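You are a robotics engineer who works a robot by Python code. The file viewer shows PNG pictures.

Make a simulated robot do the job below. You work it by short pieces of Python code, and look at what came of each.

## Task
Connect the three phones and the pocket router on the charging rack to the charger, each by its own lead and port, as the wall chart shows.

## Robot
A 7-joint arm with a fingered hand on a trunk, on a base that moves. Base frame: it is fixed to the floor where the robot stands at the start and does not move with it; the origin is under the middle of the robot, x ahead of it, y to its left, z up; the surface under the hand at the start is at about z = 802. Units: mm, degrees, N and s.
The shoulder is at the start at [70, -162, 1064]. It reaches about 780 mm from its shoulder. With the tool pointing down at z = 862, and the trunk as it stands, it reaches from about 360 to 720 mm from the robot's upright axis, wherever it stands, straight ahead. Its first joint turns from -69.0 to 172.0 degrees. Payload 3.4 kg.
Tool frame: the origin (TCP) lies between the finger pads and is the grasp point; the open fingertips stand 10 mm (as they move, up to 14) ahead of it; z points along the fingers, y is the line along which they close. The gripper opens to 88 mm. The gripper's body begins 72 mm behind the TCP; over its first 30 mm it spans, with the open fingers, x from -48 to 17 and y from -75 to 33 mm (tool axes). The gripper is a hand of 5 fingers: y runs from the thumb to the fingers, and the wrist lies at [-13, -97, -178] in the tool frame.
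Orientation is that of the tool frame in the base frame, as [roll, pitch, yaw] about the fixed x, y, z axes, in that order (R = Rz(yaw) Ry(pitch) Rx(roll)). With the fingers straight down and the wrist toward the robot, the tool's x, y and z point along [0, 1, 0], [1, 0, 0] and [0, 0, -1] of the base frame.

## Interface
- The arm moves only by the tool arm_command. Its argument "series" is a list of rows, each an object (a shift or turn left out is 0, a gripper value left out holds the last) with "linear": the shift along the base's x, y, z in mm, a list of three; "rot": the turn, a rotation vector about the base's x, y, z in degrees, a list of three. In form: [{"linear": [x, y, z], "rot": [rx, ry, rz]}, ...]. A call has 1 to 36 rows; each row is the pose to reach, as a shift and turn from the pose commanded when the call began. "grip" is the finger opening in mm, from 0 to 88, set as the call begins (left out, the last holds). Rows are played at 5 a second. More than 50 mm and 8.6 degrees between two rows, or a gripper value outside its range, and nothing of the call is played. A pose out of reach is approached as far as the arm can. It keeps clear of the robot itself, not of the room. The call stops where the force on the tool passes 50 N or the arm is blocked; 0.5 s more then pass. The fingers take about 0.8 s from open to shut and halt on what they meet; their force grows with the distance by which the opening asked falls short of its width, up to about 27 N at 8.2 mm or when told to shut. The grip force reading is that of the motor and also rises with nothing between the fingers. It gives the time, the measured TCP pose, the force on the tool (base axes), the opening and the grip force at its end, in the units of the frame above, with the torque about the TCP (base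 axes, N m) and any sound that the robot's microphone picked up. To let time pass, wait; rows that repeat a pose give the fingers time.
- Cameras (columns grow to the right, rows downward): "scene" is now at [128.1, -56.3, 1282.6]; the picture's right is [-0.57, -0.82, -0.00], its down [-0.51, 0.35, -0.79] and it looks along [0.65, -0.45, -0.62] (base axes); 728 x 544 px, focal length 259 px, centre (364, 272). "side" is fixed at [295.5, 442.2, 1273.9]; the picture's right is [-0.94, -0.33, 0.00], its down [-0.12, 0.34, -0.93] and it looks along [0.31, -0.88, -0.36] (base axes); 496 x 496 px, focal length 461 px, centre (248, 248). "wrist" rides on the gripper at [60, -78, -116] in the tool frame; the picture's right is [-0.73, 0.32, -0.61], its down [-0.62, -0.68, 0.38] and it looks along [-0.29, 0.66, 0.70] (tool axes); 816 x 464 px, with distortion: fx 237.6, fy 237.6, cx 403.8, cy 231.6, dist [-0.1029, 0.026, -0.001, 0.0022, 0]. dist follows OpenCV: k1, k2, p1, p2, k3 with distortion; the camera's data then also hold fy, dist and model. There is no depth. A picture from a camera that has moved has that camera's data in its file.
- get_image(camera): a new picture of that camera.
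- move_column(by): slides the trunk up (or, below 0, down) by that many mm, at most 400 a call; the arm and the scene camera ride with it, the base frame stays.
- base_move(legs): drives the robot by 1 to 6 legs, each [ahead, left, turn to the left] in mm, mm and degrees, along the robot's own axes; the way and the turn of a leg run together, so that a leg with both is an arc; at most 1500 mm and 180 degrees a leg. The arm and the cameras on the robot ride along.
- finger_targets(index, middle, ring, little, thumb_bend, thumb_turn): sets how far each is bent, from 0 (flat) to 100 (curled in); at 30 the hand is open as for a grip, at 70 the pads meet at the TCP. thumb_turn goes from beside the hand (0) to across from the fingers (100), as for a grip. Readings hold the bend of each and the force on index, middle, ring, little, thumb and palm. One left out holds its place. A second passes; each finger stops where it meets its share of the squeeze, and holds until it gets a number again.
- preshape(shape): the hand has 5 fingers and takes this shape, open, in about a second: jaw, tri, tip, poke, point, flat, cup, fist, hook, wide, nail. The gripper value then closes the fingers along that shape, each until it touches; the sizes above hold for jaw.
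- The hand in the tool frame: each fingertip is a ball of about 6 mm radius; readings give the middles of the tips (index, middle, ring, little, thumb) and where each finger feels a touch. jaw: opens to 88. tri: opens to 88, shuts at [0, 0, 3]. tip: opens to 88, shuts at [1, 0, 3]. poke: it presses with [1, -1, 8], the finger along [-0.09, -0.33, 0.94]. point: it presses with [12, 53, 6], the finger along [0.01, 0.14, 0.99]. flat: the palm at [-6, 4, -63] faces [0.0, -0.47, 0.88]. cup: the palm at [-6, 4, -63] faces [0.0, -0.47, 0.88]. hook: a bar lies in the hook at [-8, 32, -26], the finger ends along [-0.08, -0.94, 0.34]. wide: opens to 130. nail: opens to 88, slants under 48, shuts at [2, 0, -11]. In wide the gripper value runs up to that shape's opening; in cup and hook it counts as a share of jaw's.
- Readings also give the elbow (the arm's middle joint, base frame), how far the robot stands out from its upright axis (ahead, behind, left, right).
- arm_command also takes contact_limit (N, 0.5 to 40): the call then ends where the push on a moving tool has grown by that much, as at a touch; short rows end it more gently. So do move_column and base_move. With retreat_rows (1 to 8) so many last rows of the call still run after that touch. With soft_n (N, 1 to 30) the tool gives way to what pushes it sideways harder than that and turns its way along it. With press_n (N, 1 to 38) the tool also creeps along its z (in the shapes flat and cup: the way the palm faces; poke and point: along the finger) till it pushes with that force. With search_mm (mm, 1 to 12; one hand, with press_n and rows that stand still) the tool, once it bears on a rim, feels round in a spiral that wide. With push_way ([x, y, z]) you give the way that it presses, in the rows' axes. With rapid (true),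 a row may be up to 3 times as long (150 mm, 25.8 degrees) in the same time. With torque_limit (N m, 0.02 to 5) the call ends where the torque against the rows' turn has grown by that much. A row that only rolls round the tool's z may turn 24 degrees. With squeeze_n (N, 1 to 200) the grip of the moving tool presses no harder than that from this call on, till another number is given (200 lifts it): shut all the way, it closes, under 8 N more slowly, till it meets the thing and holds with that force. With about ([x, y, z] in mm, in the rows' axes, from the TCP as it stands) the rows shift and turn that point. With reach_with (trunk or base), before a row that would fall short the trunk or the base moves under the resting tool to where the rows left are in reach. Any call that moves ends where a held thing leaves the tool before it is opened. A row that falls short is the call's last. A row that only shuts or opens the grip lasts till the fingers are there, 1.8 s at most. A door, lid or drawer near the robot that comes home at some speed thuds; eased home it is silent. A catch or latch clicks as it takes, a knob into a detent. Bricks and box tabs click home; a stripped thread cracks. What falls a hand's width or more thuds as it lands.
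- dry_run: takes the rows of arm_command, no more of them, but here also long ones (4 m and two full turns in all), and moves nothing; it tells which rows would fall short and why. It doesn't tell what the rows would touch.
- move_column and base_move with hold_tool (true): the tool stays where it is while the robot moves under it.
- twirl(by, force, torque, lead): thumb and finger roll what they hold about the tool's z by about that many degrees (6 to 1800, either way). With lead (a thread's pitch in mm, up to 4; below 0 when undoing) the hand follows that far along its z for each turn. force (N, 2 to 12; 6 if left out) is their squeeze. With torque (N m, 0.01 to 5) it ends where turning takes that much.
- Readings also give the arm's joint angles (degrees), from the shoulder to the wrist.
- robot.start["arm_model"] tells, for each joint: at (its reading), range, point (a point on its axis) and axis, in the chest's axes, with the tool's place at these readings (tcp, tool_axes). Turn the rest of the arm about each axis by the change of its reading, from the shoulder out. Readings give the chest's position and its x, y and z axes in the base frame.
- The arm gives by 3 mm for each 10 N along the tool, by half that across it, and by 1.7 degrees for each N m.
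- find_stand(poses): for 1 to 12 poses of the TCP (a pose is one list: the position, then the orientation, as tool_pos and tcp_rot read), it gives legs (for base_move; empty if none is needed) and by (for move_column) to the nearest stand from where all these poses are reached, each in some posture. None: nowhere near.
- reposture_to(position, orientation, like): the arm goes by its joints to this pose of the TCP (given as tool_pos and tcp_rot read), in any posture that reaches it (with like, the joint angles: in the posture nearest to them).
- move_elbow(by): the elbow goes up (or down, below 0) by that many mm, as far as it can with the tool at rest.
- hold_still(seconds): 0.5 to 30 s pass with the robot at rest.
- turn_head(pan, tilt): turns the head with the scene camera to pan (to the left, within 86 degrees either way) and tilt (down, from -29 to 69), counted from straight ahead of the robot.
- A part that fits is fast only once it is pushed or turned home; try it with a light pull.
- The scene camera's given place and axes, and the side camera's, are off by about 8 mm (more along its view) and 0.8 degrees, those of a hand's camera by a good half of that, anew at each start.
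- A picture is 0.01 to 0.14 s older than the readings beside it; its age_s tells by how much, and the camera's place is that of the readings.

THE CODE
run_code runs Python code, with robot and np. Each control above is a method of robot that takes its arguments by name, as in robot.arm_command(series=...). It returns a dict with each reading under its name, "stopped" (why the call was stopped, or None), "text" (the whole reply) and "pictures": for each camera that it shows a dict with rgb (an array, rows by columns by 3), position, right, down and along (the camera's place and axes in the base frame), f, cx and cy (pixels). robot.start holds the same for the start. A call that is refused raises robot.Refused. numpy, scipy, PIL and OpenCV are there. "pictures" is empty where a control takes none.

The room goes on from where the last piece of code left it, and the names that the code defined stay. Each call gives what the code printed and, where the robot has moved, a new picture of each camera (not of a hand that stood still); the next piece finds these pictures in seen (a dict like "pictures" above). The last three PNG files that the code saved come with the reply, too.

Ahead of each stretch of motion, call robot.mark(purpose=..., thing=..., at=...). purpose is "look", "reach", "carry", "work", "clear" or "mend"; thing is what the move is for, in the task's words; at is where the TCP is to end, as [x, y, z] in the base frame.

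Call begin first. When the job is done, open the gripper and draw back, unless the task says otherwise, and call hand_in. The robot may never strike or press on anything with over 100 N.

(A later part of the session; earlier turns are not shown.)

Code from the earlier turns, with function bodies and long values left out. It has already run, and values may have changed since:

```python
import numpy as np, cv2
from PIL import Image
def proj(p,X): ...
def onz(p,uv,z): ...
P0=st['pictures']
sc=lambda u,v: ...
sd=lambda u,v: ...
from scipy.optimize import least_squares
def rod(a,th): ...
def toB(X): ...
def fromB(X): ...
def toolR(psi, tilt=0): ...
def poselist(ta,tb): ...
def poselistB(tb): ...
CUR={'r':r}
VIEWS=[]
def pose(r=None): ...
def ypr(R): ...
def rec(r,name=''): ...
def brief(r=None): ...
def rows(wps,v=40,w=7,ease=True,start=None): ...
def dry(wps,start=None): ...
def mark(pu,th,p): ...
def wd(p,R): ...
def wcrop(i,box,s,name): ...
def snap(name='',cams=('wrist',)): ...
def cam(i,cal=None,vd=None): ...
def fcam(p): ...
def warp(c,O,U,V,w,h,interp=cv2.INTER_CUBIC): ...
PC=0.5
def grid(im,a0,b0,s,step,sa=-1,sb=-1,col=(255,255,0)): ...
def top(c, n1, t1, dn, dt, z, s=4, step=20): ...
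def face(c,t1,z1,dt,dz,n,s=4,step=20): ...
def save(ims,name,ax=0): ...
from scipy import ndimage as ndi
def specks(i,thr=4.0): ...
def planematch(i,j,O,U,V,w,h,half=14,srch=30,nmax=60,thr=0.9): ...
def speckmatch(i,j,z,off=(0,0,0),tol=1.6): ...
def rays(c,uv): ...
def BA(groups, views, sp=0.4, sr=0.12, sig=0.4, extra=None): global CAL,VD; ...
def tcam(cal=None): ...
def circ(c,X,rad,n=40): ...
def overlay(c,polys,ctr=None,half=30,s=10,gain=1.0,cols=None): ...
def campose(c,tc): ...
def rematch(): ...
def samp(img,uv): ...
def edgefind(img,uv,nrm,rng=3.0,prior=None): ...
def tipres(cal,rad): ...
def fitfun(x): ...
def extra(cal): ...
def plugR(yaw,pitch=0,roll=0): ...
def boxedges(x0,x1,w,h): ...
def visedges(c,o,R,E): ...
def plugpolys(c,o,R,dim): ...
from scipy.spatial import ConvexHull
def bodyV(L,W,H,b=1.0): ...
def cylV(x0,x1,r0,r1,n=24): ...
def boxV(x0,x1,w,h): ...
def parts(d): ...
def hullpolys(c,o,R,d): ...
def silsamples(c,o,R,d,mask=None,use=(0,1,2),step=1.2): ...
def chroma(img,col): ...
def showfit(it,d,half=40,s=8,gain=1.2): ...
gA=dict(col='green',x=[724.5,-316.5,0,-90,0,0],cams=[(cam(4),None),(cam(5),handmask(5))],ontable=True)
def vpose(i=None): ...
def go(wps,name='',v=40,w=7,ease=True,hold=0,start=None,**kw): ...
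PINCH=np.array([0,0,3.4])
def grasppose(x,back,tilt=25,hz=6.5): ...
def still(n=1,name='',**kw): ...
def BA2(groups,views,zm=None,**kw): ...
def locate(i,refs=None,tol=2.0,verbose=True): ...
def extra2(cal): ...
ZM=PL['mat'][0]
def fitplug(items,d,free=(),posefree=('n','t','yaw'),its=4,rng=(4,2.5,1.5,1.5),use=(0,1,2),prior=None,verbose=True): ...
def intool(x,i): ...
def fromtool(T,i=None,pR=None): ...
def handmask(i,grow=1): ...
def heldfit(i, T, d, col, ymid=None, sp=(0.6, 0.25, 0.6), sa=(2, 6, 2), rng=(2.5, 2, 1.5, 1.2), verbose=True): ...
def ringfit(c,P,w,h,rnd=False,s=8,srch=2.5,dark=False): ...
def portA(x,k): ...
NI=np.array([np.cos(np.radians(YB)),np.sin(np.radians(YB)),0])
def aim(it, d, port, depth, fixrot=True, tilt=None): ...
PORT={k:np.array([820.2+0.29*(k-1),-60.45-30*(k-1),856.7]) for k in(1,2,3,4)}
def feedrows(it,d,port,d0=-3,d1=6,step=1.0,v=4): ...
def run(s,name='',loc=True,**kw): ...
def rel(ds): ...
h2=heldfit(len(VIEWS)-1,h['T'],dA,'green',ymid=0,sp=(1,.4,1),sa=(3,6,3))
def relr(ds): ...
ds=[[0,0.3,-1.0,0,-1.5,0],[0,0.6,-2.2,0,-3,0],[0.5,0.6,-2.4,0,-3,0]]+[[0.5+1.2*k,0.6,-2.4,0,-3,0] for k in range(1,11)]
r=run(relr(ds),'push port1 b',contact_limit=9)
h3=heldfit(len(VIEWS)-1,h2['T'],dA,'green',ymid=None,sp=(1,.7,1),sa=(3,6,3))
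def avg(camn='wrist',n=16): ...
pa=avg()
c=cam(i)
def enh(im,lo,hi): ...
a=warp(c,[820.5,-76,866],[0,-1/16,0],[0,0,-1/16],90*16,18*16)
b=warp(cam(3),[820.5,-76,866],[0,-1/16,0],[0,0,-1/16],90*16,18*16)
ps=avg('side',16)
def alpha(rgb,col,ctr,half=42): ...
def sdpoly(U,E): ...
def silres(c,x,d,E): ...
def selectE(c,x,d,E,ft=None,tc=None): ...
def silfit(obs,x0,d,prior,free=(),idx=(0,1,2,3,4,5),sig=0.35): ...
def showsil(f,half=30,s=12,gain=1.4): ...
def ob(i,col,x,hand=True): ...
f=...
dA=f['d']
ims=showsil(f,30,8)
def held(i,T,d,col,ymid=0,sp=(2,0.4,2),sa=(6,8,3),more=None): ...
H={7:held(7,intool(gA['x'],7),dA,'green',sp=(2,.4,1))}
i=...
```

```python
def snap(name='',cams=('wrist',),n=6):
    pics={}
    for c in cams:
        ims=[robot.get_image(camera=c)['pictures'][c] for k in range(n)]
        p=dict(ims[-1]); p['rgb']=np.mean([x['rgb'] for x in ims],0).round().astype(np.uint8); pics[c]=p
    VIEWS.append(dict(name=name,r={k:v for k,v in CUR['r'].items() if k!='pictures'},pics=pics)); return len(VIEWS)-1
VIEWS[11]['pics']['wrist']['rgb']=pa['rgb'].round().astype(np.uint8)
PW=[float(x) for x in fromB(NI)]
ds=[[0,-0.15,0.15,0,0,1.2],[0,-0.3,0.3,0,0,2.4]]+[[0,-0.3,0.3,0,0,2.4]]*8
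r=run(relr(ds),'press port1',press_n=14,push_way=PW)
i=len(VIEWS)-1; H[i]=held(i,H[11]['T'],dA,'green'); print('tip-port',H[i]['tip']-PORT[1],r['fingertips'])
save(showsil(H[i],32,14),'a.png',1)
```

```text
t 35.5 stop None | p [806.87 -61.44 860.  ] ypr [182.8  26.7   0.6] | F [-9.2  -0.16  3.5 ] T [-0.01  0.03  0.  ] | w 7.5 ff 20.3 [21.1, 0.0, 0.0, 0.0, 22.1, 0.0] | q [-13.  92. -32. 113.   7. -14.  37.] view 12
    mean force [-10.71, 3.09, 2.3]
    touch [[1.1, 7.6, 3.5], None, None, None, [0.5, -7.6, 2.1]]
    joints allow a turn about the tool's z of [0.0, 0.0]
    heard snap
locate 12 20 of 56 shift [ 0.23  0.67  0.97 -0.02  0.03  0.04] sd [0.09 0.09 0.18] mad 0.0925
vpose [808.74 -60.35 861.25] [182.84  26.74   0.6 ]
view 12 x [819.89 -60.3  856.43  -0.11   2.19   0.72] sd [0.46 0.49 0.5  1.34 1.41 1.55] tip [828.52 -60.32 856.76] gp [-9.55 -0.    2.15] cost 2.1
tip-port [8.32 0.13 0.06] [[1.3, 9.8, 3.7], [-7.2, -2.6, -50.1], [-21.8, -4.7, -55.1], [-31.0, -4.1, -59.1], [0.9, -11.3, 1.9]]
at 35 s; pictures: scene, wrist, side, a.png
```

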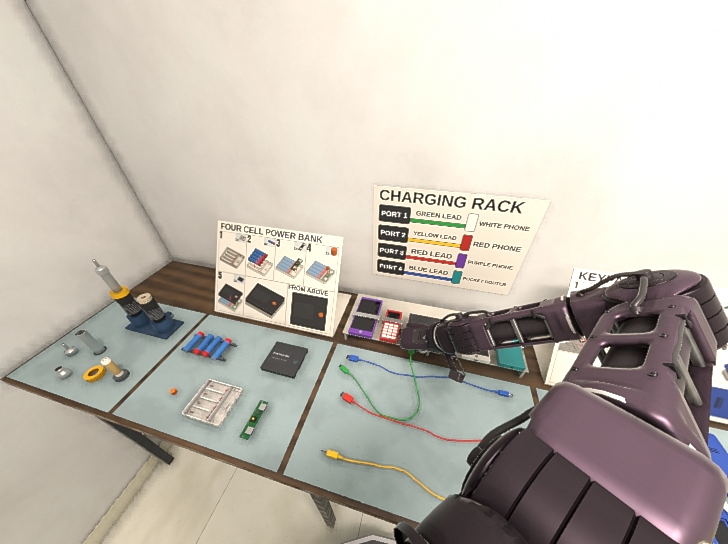

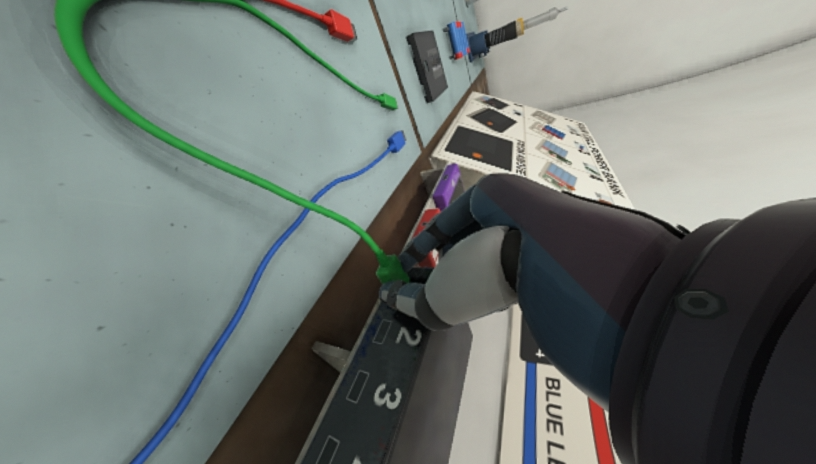

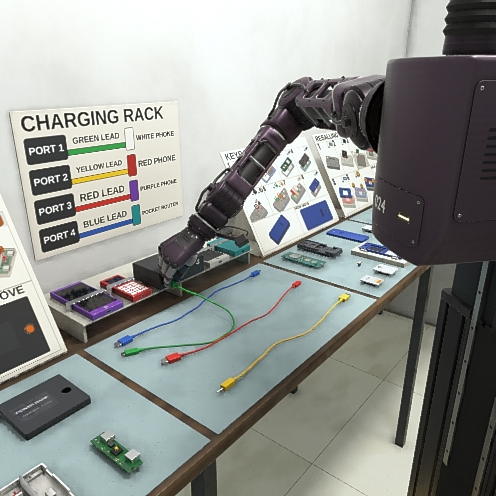

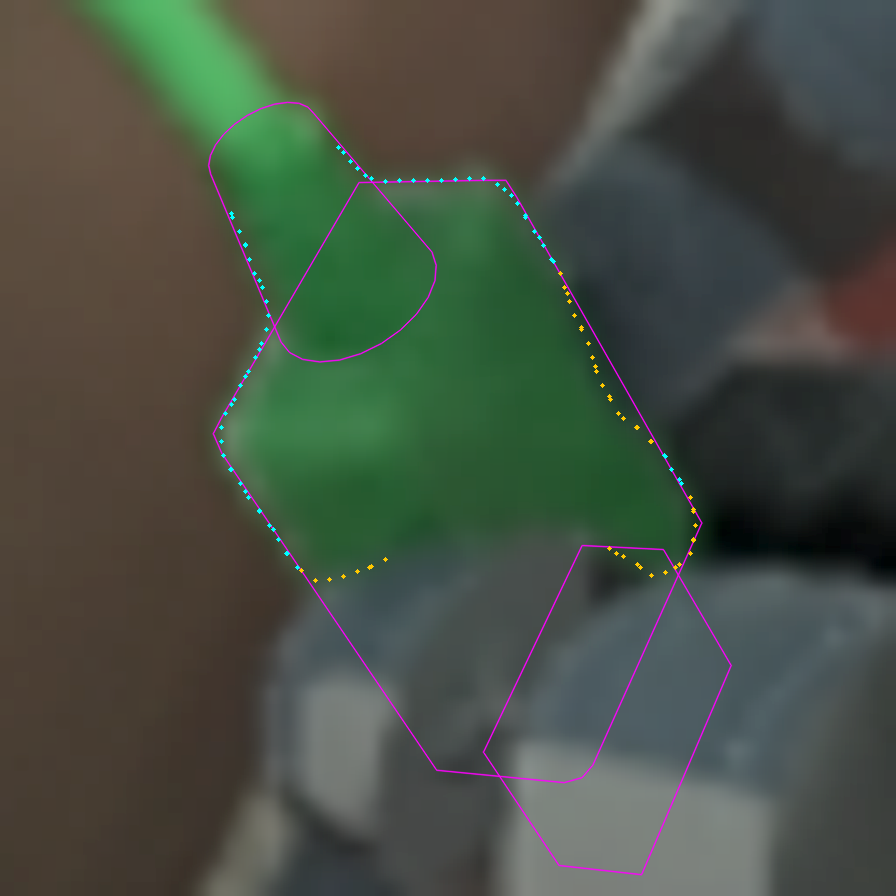

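```python
r=run(rel([[0,0,0]]*5),'pull port1',press_n=2,push_way=[-x for x in PW])
i=len(VIEWS)-1; H[i]=held(i,H[12]['T'],dA,'green'); print('tip-port',H[i]['tip']-PORT[1],r['fingertips'])
# where is the yellow lead's wide plug?
S2=fcam(robot.get_image(camera='side')['pictures']['side'])
print(toB(onz(P0['scene'],sc(1006,516),808)),onz(S2,sd(1257,311),808),'green A was seen at',onz(S2,sd(974,231),808),'is',725.5,-305)
```

```text
t 36.8 stop None | p [804.71 -63.4  858.8 ] ypr [182.7  27.1   0.7] | F [ 4.32 -0.77  1.8 ] T [ 0.03 -0.02 -0.07] | w 6.9 ff 20.3 [20.2, 0.0, 0.1, 0.0, 20.4, 0.0] | q [-11.  93. -34. 115.   1. -16.  43.] view 13
    mean force [-0.48, -0.14, 2.08]
    touch [[-0.2, 8.5, 3.8], None, None, None, [-2.0, -7.8, 2.5]]
    joints allow a turn about the tool's z of [80.0, 0.0]
locate 13 24 of 59 shift [-0.04  1.01  1.35  0.03  0.04  0.01] sd [0.08 0.07 0.14] mad 0.125
vpose [805.44 -61.11 860.37] [182.6   27.08   0.76]
view 13 x [819.75 -60.42 856.32   3.39   0.89   0.22] sd [0.5  0.48 0.5  1.4  1.51 1.84] tip [828.36 -59.91 856.46] gp [-12.75   0.1    1.22] cost 5.8
tip-port [ 8.16  0.54 -0.24] [[-0.5, 10.3, 4.0], [-7.2, -2.6, -50.1], [-21.8, -4.7, -55.1], [-31.0, -4.1, -59.1], [-1.9, -11.1, 2.0]]
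[ 550.34 -321.04  808.  ] [ 539.8  -323.64  808.  ] green A was seen at [ 723.53 -310.05  808.  ] is 725.5 -305
at 37 s; pictures: scene, wrist, side
```

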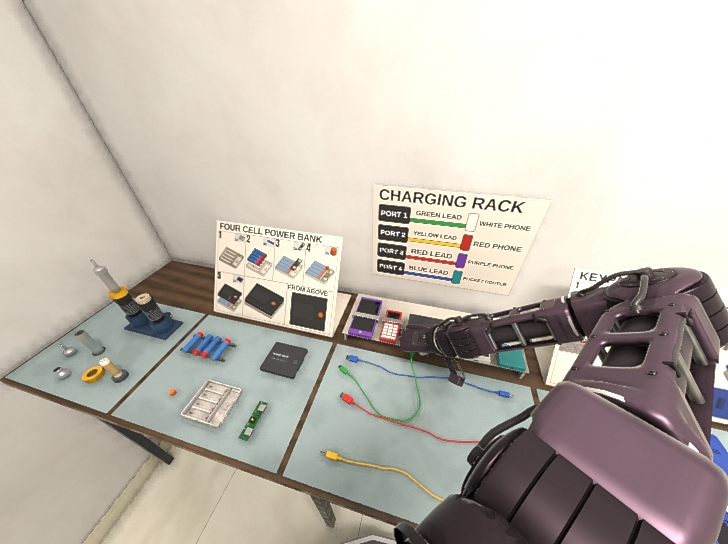

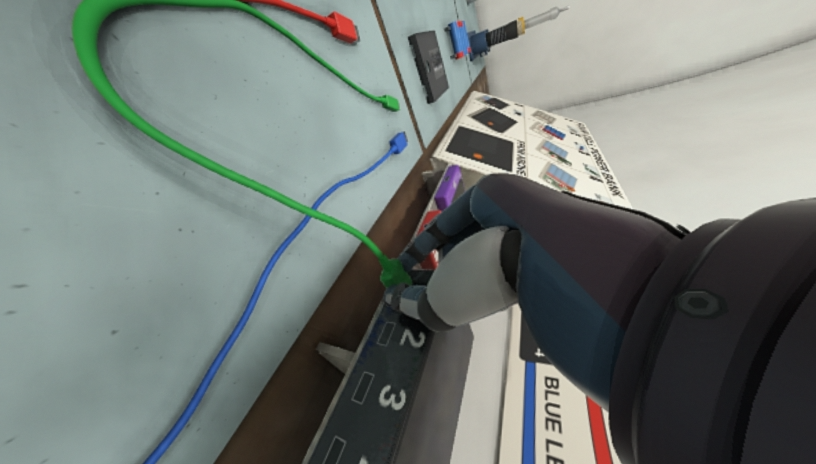

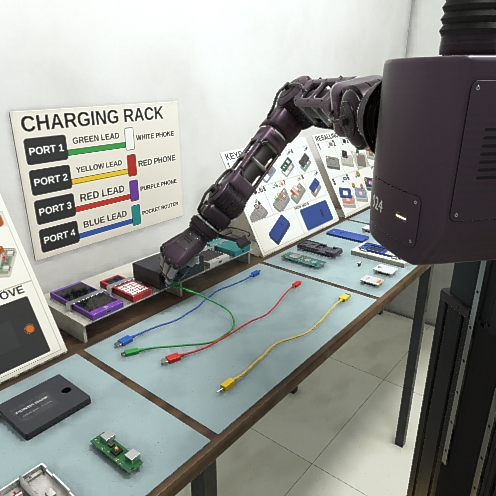

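```python
dG=dict(L=22.5,W=11.5,H=7.5,b=1.0,rl=9,r0=2.3,r1=3.2,l=6.5,w=7.5,h=2.5)
ontab=lambda x,d:[(x[2]-ZM-d['H']/2)/0.05]
x=np.array([726,90,807.6,90,0,0.])
f=silfit([ob(i,'green',x,False) for i in(2,3)],x,dG,ontab,free=('L','W','H','r0','r1'),idx=(0,1,2,3)); print(f['x'],{k:round(float(v),2) for k,v in f['d'].items()}); dG=f['d']; ims=showsil(f,24,10)
x=np.array([662.5,-324,807.6,-90,0,0.])
f=silfit([ob(i,'red',x,False) for i in(5,6)],x,dG,ontab,free=('L','W','H','r0','r1'),idx=(0,1,2,3)); print(f['x'],{k:round(float(v),2) for k,v in f['d'].items()}); dR=f['d']; xRS=f['x']; ims+=showsil(f,24,10)
dB=dict(L=23,W=10.5,H=10,b=1.0,rl=9,r0=2.3,r1=3.2,l=9,w=5,h=5,round=True)
x=np.array([773,-307,809,-90,0,0.])
f=silfit([ob(i,'blue',x,False) for i in(4,5)],x,dB,ontab,free=('L','W','H','r0','r1'),idx=(0,1,2,3)); print(f['x'],{k:round(float(v),2) for k,v in f['d'].items()}); dB=f['d']; xBS=f['x']; ims+=showsil(f,24,10)
save([np.concatenate(ims[0::2],1),np.concatenate(ims[1::2],1)],'a.png')
save([top(cam(13),840,160,230,260,ZM+6,4)],'b.png')
save([face(cam(j),-180,880,160,45,820,9,10) for j in(4,5,6)],'c.png')
```

```text
[729.52  91.94 807.88  89.45   0.     0.  ] {'L': 23.56, 'W': 11.73, 'H': 7.93, 'b': 1.0, 'rl': 9.0, 'r0': 2.37, 'r1': 3.65, 'l': 6.5, 'w': 7.5, 'h': 2.5}
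[ 663.27 -326.31  807.81  -90.5     0.      0.  ] {'L': 23.28, 'W': 11.77, 'H': 7.79, 'b': 1.0, 'rl': 9.0, 'r0': 2.14, 'r1': 3.74, 'l': 6.5, 'w': 7.5, 'h': 2.5}
[ 773.11 -306.74  808.63  -90.13    0.      0.  ] {'L': 23.08, 'W': 10.45, 'H': 9.43, 'b': 1.0, 'rl': 9.0, 'r0': 1.96, 'r1': 3.31, 'l': 9.0, 'w': 5.0, 'h': 5.0, 'round': 1.0}
at 37 s; pictures: a.png, b.png, c.png
```

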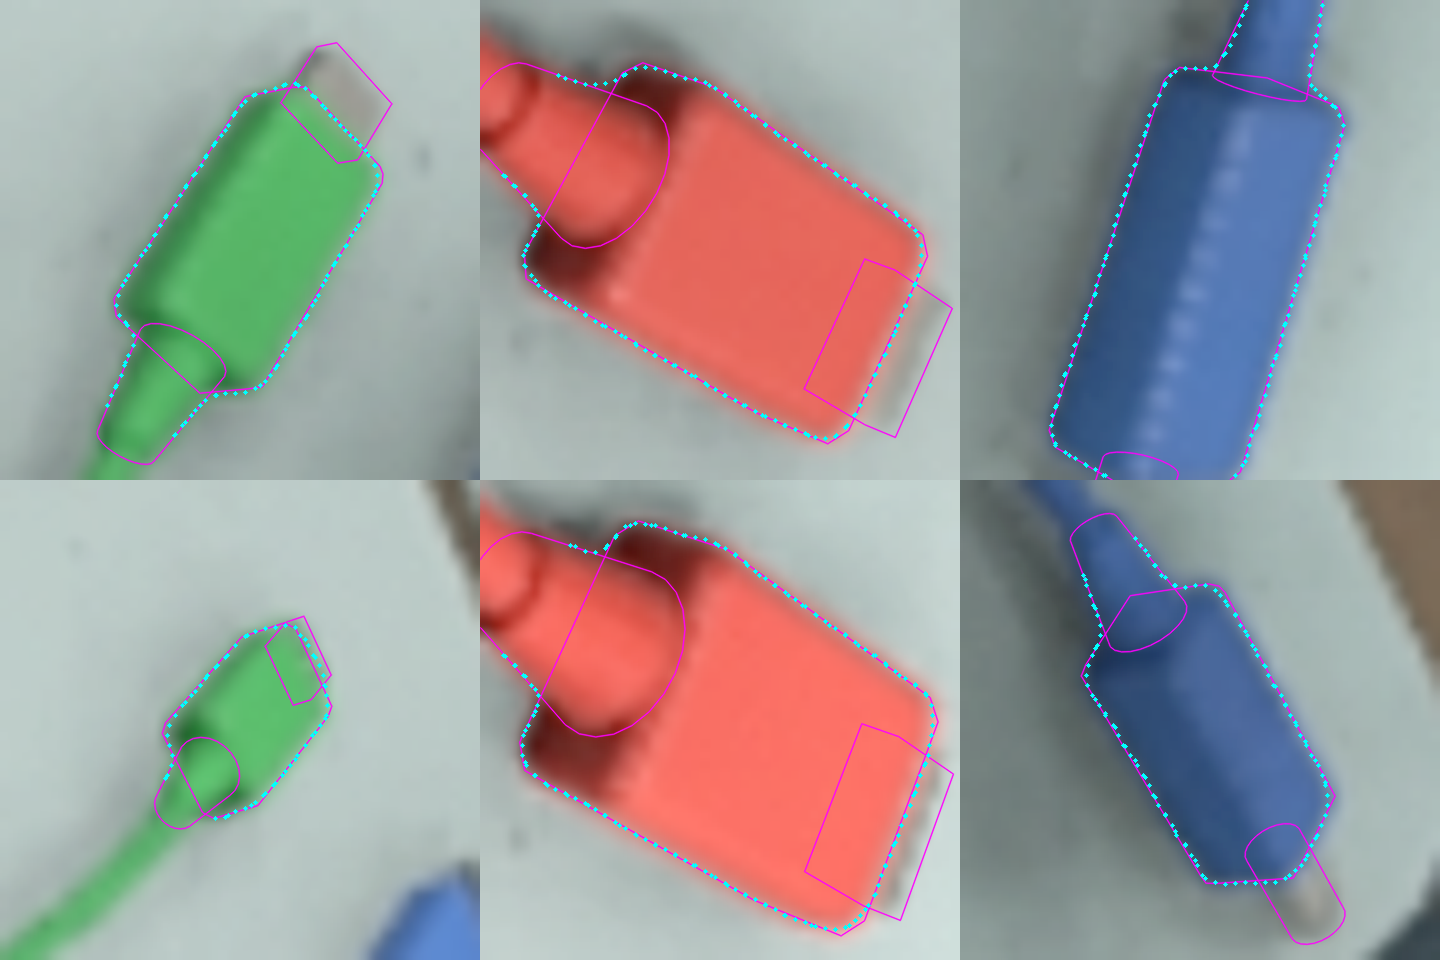

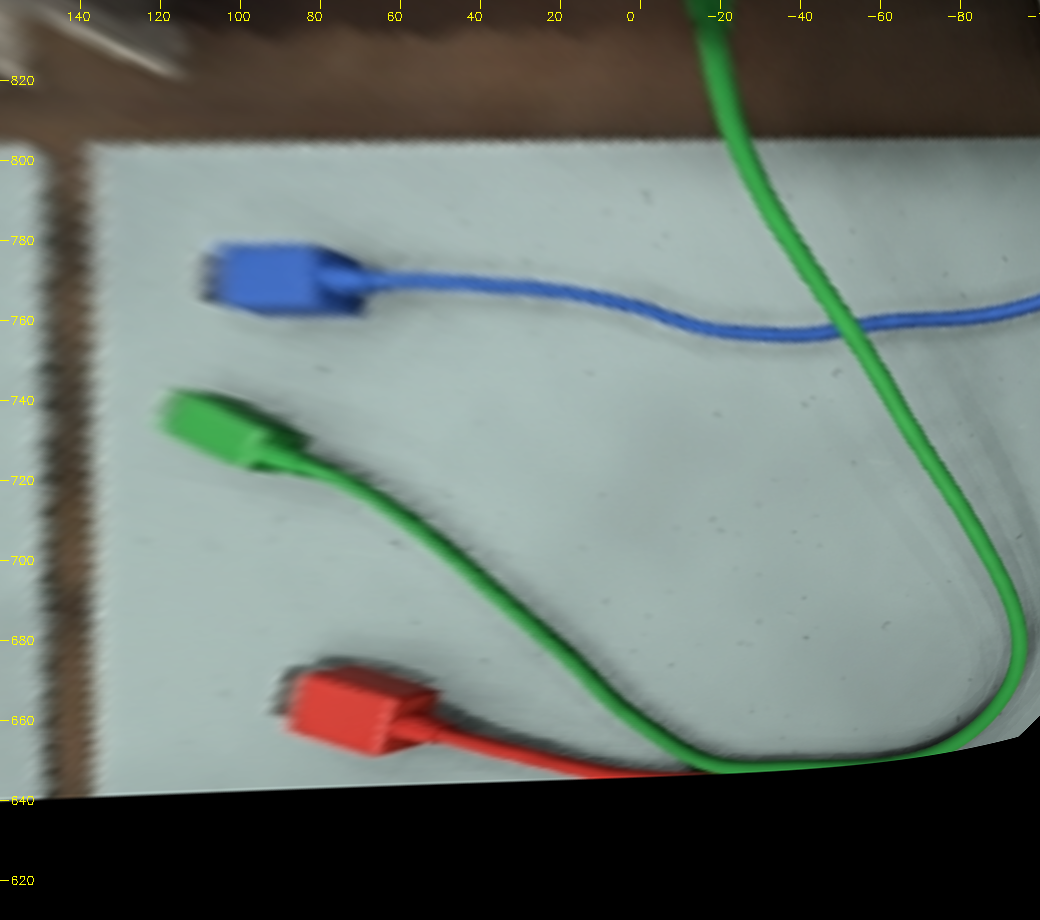

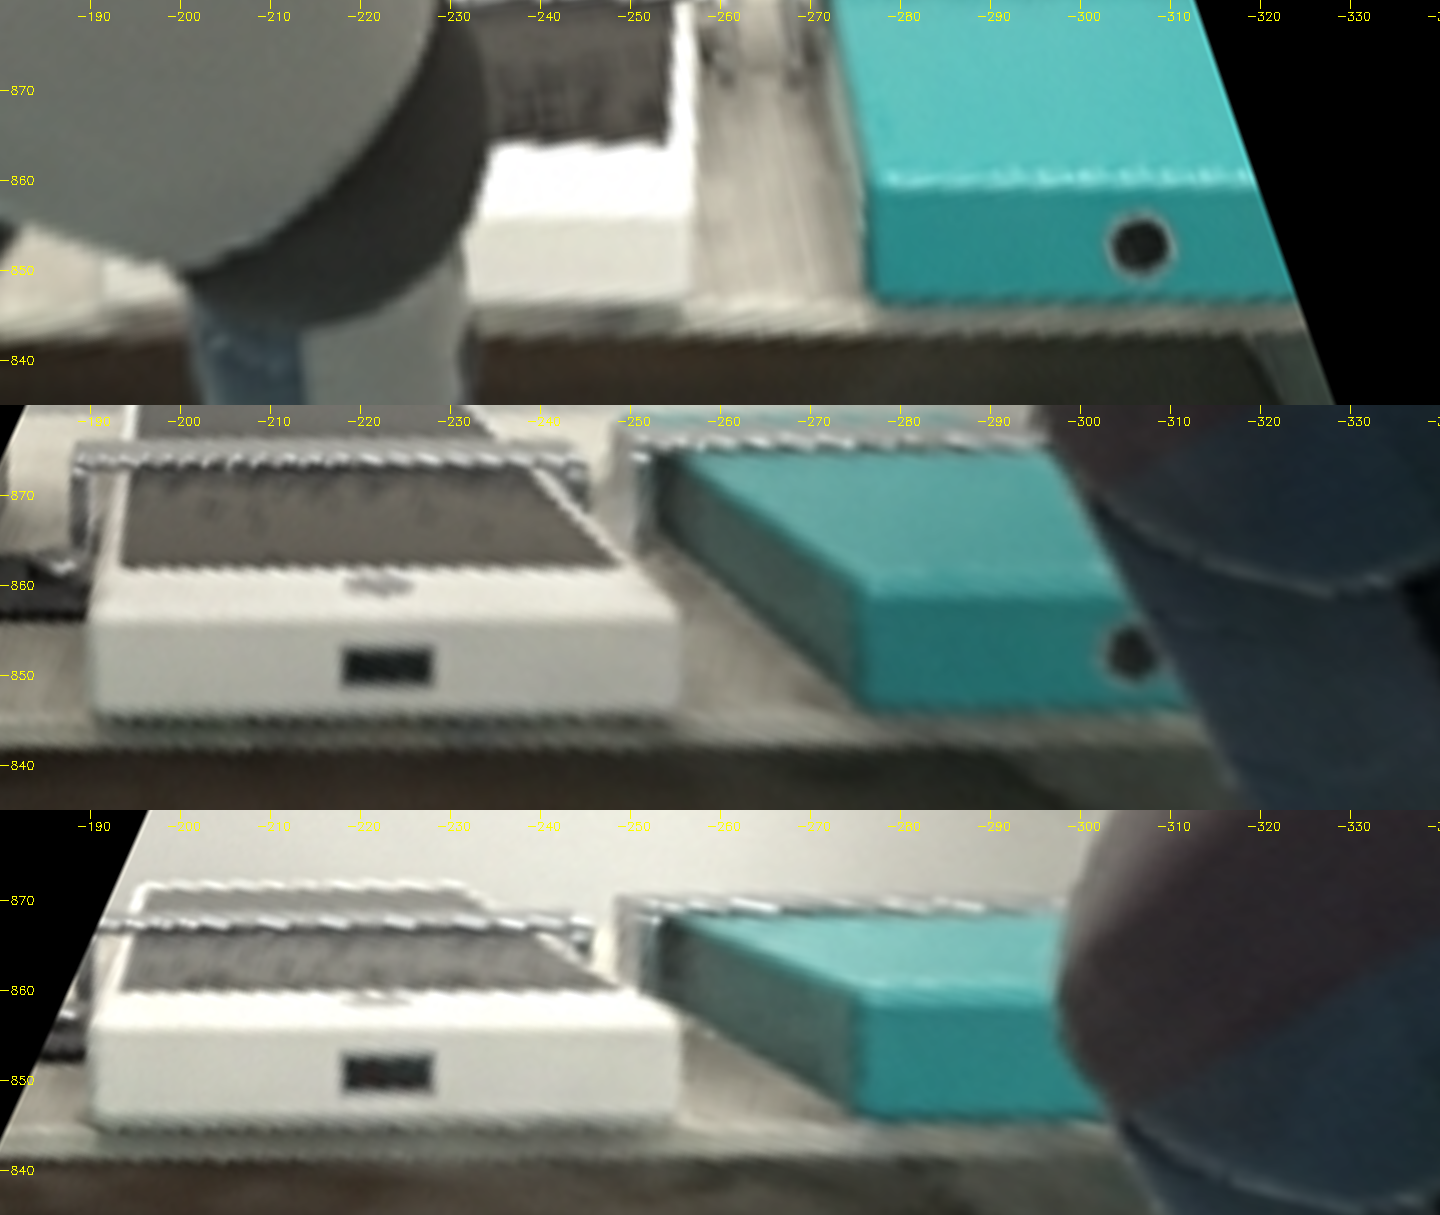

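```python
x=np.array([737,114,807.8,70,0,0.])
f=silfit([ob(i,'green',x,False) for i in(12,13)],x,dG,ontab,idx=(0,1,2,3)); xGS=f['x']; print(xGS)
def near(pg,R,up=22,back=4): return pg+np.array([0,0,up])+R@np.array([back,0,0])*[1,1,0]
p0,R0=vpose(); pg,Rg=grasppose(xGS,13)
path=[(p0+[-6,0,18],R0),([770,5,885],toolR(210,-25)),(near(pg,Rg),Rg)]
s=robot.dry_run(series=rows(path+[(pg,Rg),(pg+[0,0,40],Rg),([750,-60,885],toolR(205,-25)),([800,-223,857],toolR(180,-25))],start=(p0,R0)))['text']; print(s)
if s.startswith('every row'):
    mark('clear','green lead, charger plug',path[0][0])
    r=rec(robot.arm_command(series=rel([[0,0,0]]),grip=23)); brief()
    mark('reach','green lead, phone plug',pg)
    r=run(rows(path,v=35,w=7,start=(p0,R0)),'pre greenS')
    i=len(VIEWS)-1
    f=silfit([ob(i,'green',xGS),ob(13,'green',xGS,False)],xGS,dG,ontab,idx=(0,1,2,3)); xGS=f['x']; print(xGS); save(showsil(f,30,10),'a.png',1)
```

```text
[737.66 115.68 807.87  63.71   0.     0.  ]
every row is in reach
fingertips at the last pose, as now bent (base frame): [[677.0, -474.0, 852.0], [657.0, -481.0, 904.0], [667.0, -486.0, 915.0], [673.0, -488.0, 922.0], [670.0, -495.0, 855.0]]
t 38.8 stop None | p [801.76 -61.7  858.4 ] ypr [182.8  26.9   0.8] | F [-0.22  0.03 -0.3 ] T [-0.01  0.01  0.01] | w 26.0 ff 0.0 [0.2, 0.0, 0.0, 0.1, 0.1, 0.0] | q [-11.  93. -35. 115.   1. -16.  43.] view 13
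    mean force [0.64, -0.27, 0.42]
    joints allow a turn about the tool's z of [80.0, 0.0]
t 42.4 stop None | p [727.13  98.   834.8 ] ypr [244.   24.8  -0.3] | F [ 0.16 -0.15 -0.3 ] T [0.04 0.04 0.04] | w 26.0 ff 0.0 [0.0, 0.1, 0.1, 0.0, 0.1, 0.1] | q [  23.   54.  -36.   91.   96.  -62. -104.] view 14
    joints allow a turn about the tool's z of [140.0, -180.0]
locate 14 29 of 74 shift [-0.46  1.1   1.47  0.02  0.07  0.04] sd [0.07 0.05 0.14] mad 0.18
vpose [727.28 100.08 835.92] [244.02  24.79  -0.34]
[737.54 115.49 807.88  63.5    0.     0.  ]
at 42 s; pictures: scene, wrist, side, a.png
```

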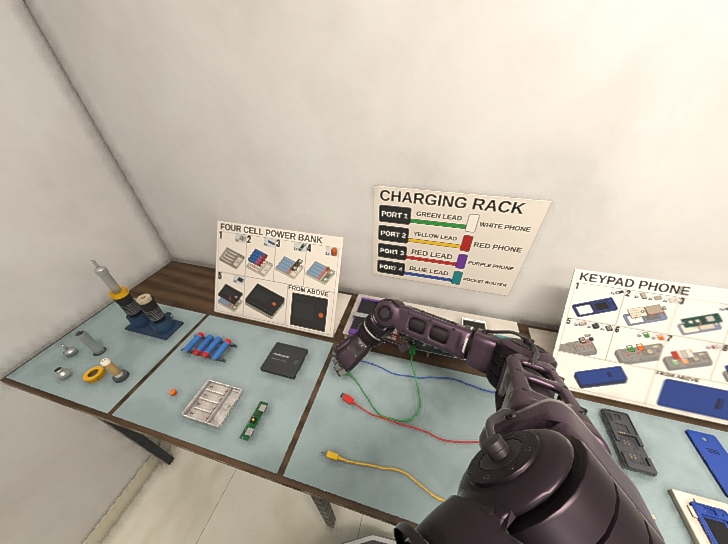

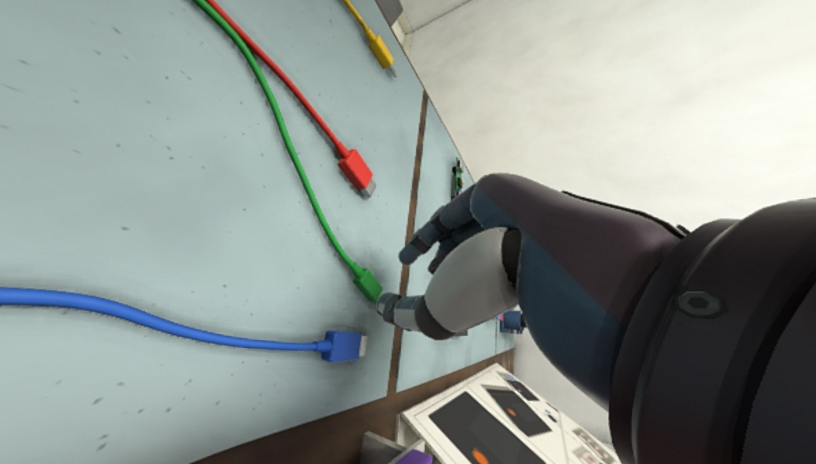

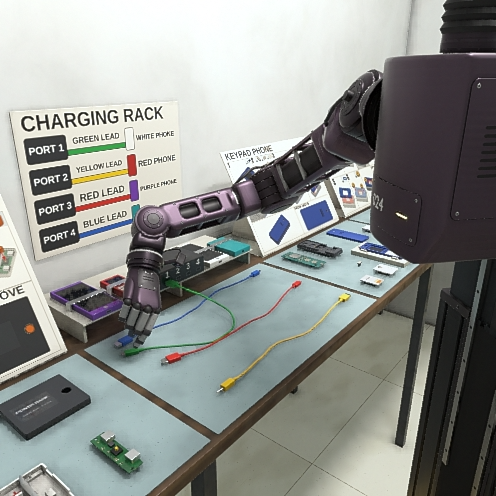

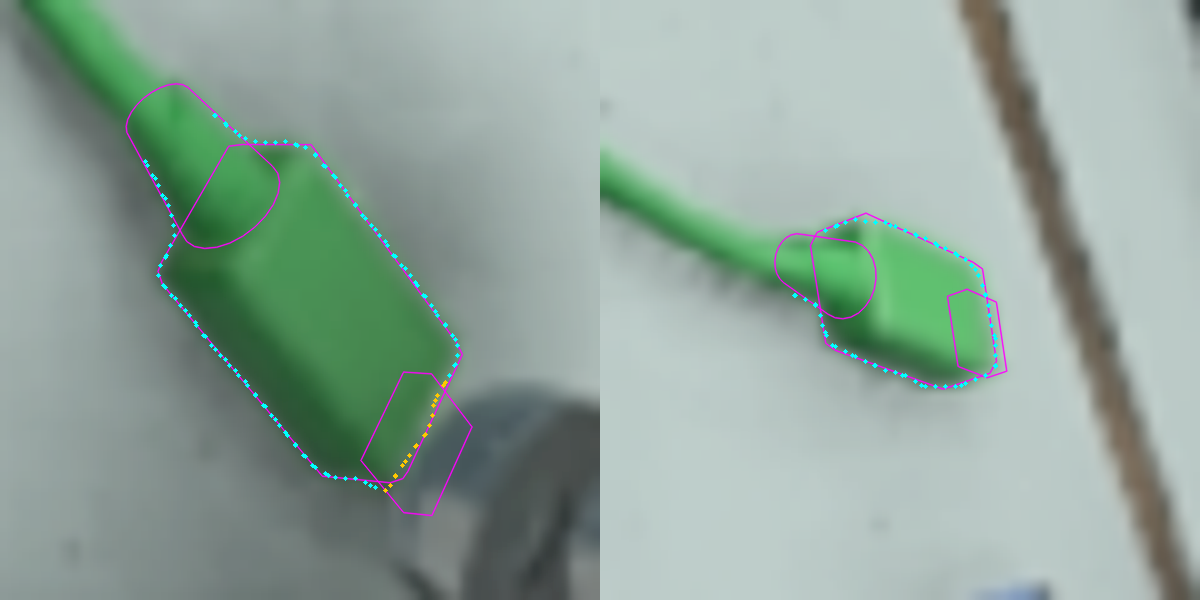

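```python
def grasppose(x,back,tilt=25,hz=6.5,roll=2.5):
    u=plugR(x[3])[:,0]; R=rod(u,np.radians(roll))@toolR(x[3]+180,-tilt); g=x[:3]-u*back; g[2]=ZM+hz
    return g-R@PINCH,R
def pick(x,d,col,name,back=13,grip=22,tilt=25,press=3):
    p,R=grasppose(x,back,tilt)
    r=run(rows([(p+[0,0,10],R),(p+[0,0,-4],R)],v=6,w=3,ease=False,start=vpose()),'down '+name,contact_limit=3,grip=grip)
    i=len(VIEWS)-1; f=silfit([ob(i,col,x)],x,d,ontab,idx=(0,1,2,3)); x=f['x']; T=intool(x,i); gp=T[1].T@(PINCH-T[0]); print('plug',x,'gp',gp)
    if not r['stopped'] or abs(gp[1])>2.5 or abs(gp[0]+back)>3 or gp[2]>5: print('CHECK'); save(showsil(f,32,12),'a.png'); return None
    r=run(rel([[0,0,0]]),'pinch '+name,grip=0,squeeze_n=22,press_n=press,push_way=[0,0,-1]); i=len(VIEWS)-1
    h=held(i,intool(x,i),d,col,sp=(2,.4,1),sa=(6,4,6)); print(r['fingertips']); save(showsil(f,32,11)+showsil(h,32,11),'a.png',1); return h
hG=pick(xGS,dG,'green','greenS')
```

```text
t 44.2 stop stopped in row 5: the force on the tool changed by as much as was asked; the commanded pose now lies on the row's line, as far along as the tool got | p [728.55 100.54 813.8 ] ypr [242.6  25.   -2.3] | F [-0.11 -0.57  0.1 ] T [ 0.02  0.01 -0.02] | w 20.9 ff 0.1 [0.1, 0.1, 0.0, 0.0, 0.1, 0.0] | q [  23.   51.  -35.   85.   98.  -61. -109.] view 15
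    joints allow a turn about the tool's z of [60.0, -190.0]
    stopped in row 5 the force on the tool changed by as much as was asked; the commanded pose now lies on the row's line, as far along as the tool got
locate 15 20 of 67 shift [ 1.    0.4   0.64  0.03 -0.   -0.02] sd [0.07 0.03 0.13] mad 0.1325
vpose [730.9  102.22 814.42] [242.49  24.99  -2.28]
plug [737.51 115.46 807.88  62.99   0.     0.  ] gp [-13.36  -0.     3.46]
t 46.0 stop None | p [729.4   99.68 814.2 ] ypr [242.4  25.1  -2.3] | F [-1.55 -1.31  6.2 ] T [ 0.   -0.04 -0.02] | w 4.5 ff 22.2 [19.0, 0.1, 0.0, 0.0, 22.2, 0.1] | q [  23.   51.  -35.   85.   98.  -61. -109.] view 16
    touch [[0.0, -0.2, 3.1], None, None, None, [-2.9, -8.9, 7.4]]
    joints allow a turn about the tool's z of [60.0, -190.0]
locate 16 22 of 68 shift [ 0.05  0.6   0.41 -0.04 -0.01 -0.04] sd [0.07 0.03 0.13] mad 0.175
vpose [730.26 102.02 815.6 ] [242.42  25.24  -2.32]
view 16 x [737.4  112.67 803.77  60.44   2.71  -5.11] sd [1.   0.97 1.   2.98 3.39 3.47] tip [740.6  118.32 804.08] gp [-10.91   0.31   9.34] cost 75.9
[[2.3, 2.0, 1.8], [-6.3, -2.6, -46.8], [-20.9, -5.3, -52.1], [-29.8, -7.5, -57.1], [-2.7, -8.9, 0.4]]
at 46 s; pictures: scene, wrist, side, a.png
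```

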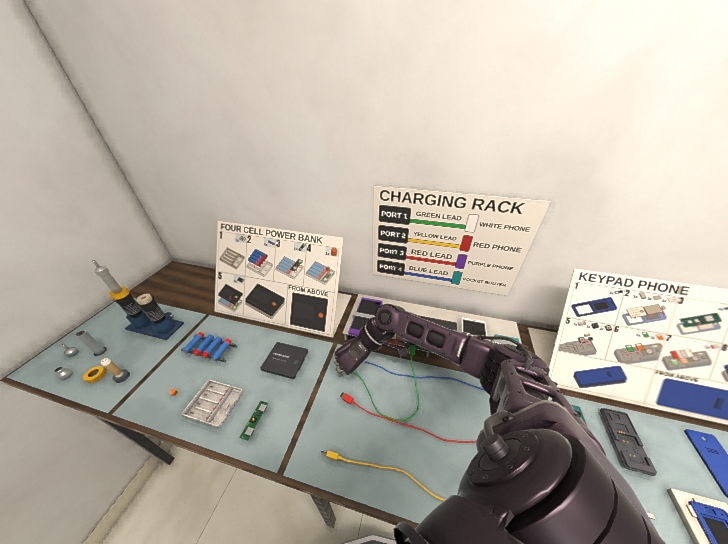

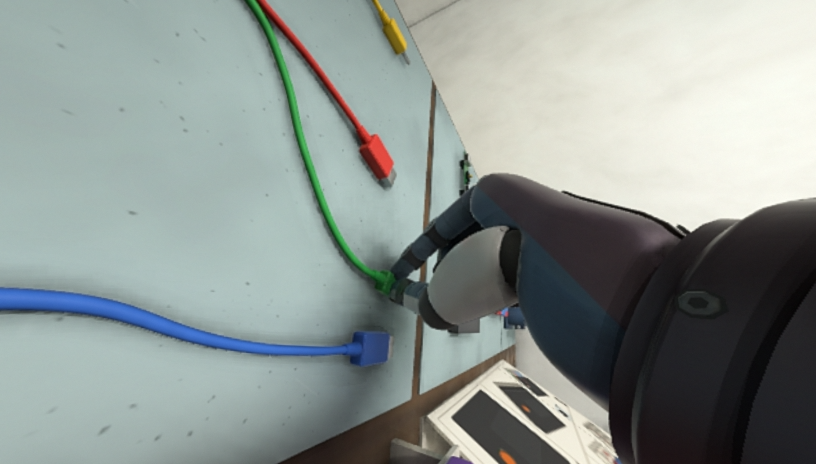

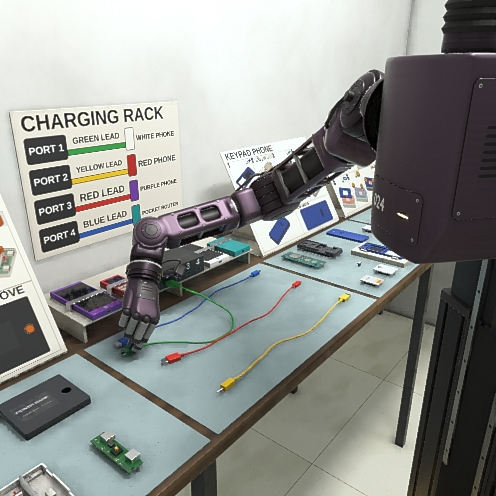

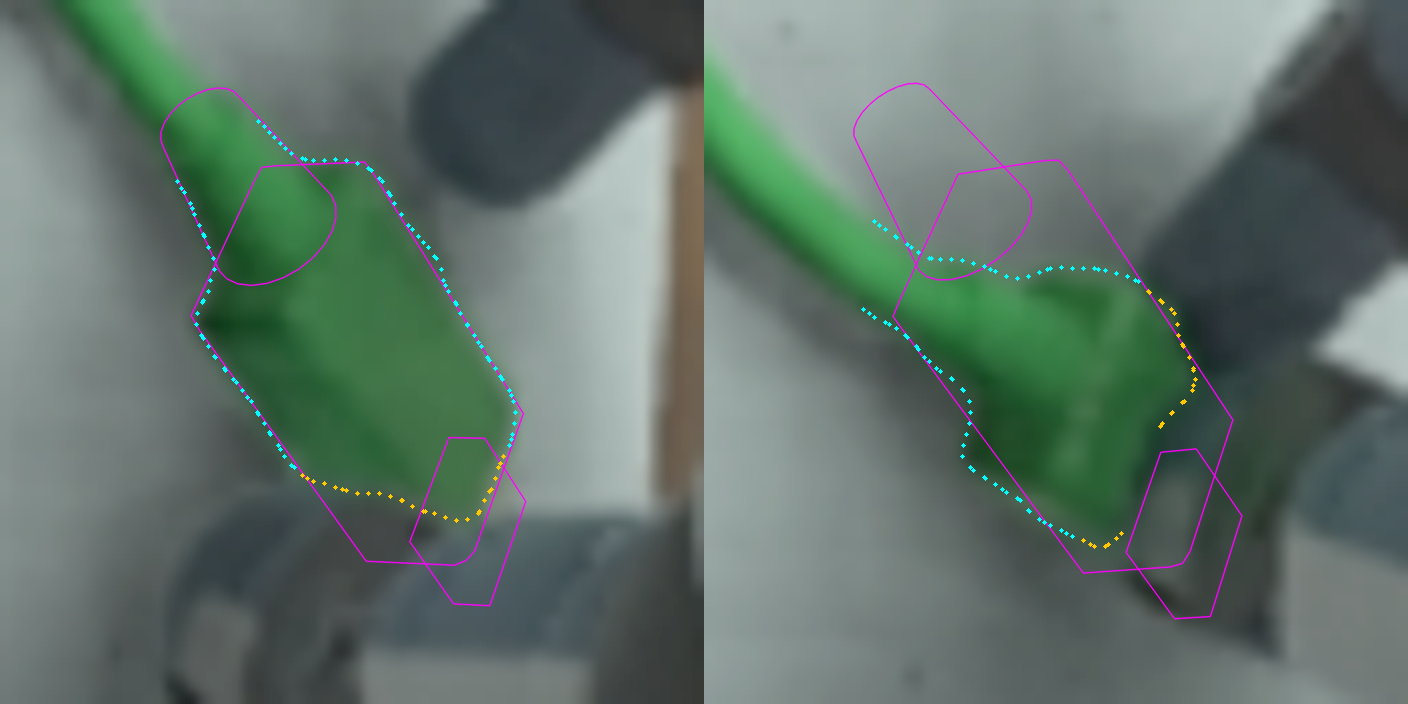

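```python
p0,R0=vpose(); mark('mend','green lead, phone plug',p0+[0,0,12])
r=run(rel([[0,0,4],[0,0,9],[0,0,12],[0,0,12]]),'reopen greenS',grip=22)
i=len(VIEWS)-1
c=cam(i); save([top(c,780,150,90,110,ZM+7.5,9,10)],'b.png'); wcrop(i,(330,220,470,350),8,'a.png'); print(r['fingertips'])
```

```text
t 47.3 stop None | p [729.57 100.06 822.1 ] ypr [242.5  25.   -2.3] | F [0.31 0.32 0.5 ] T [0.01 0.03 0.06] | w 24.1 ff 0.0 [0.0, 0.1, 0.0, 0.0, 0.0, 0.1] | q [  23.   52.  -35.   87.   98.  -62. -107.] view 17
    joints allow a turn about the tool's z of [50.0, -190.0]
locate 17 23 of 70 shift [ 0.5   1.31  1.6  -0.02  0.03  0.  ] sd [0.08 0.04 0.13] mad 0.185
vpose [731.3  101.92 824.74] [242.49  25.06  -2.3 ]
[[-0.2, 17.6, 3.5], [-6.9, -4.1, -40.5], [-20.9, -5.8, -47.0], [-30.6, -6.5, -53.4], [-1.2, -18.3, 1.5]]
at 47 s; pictures: scene, wrist, side, b.png, a.png
```

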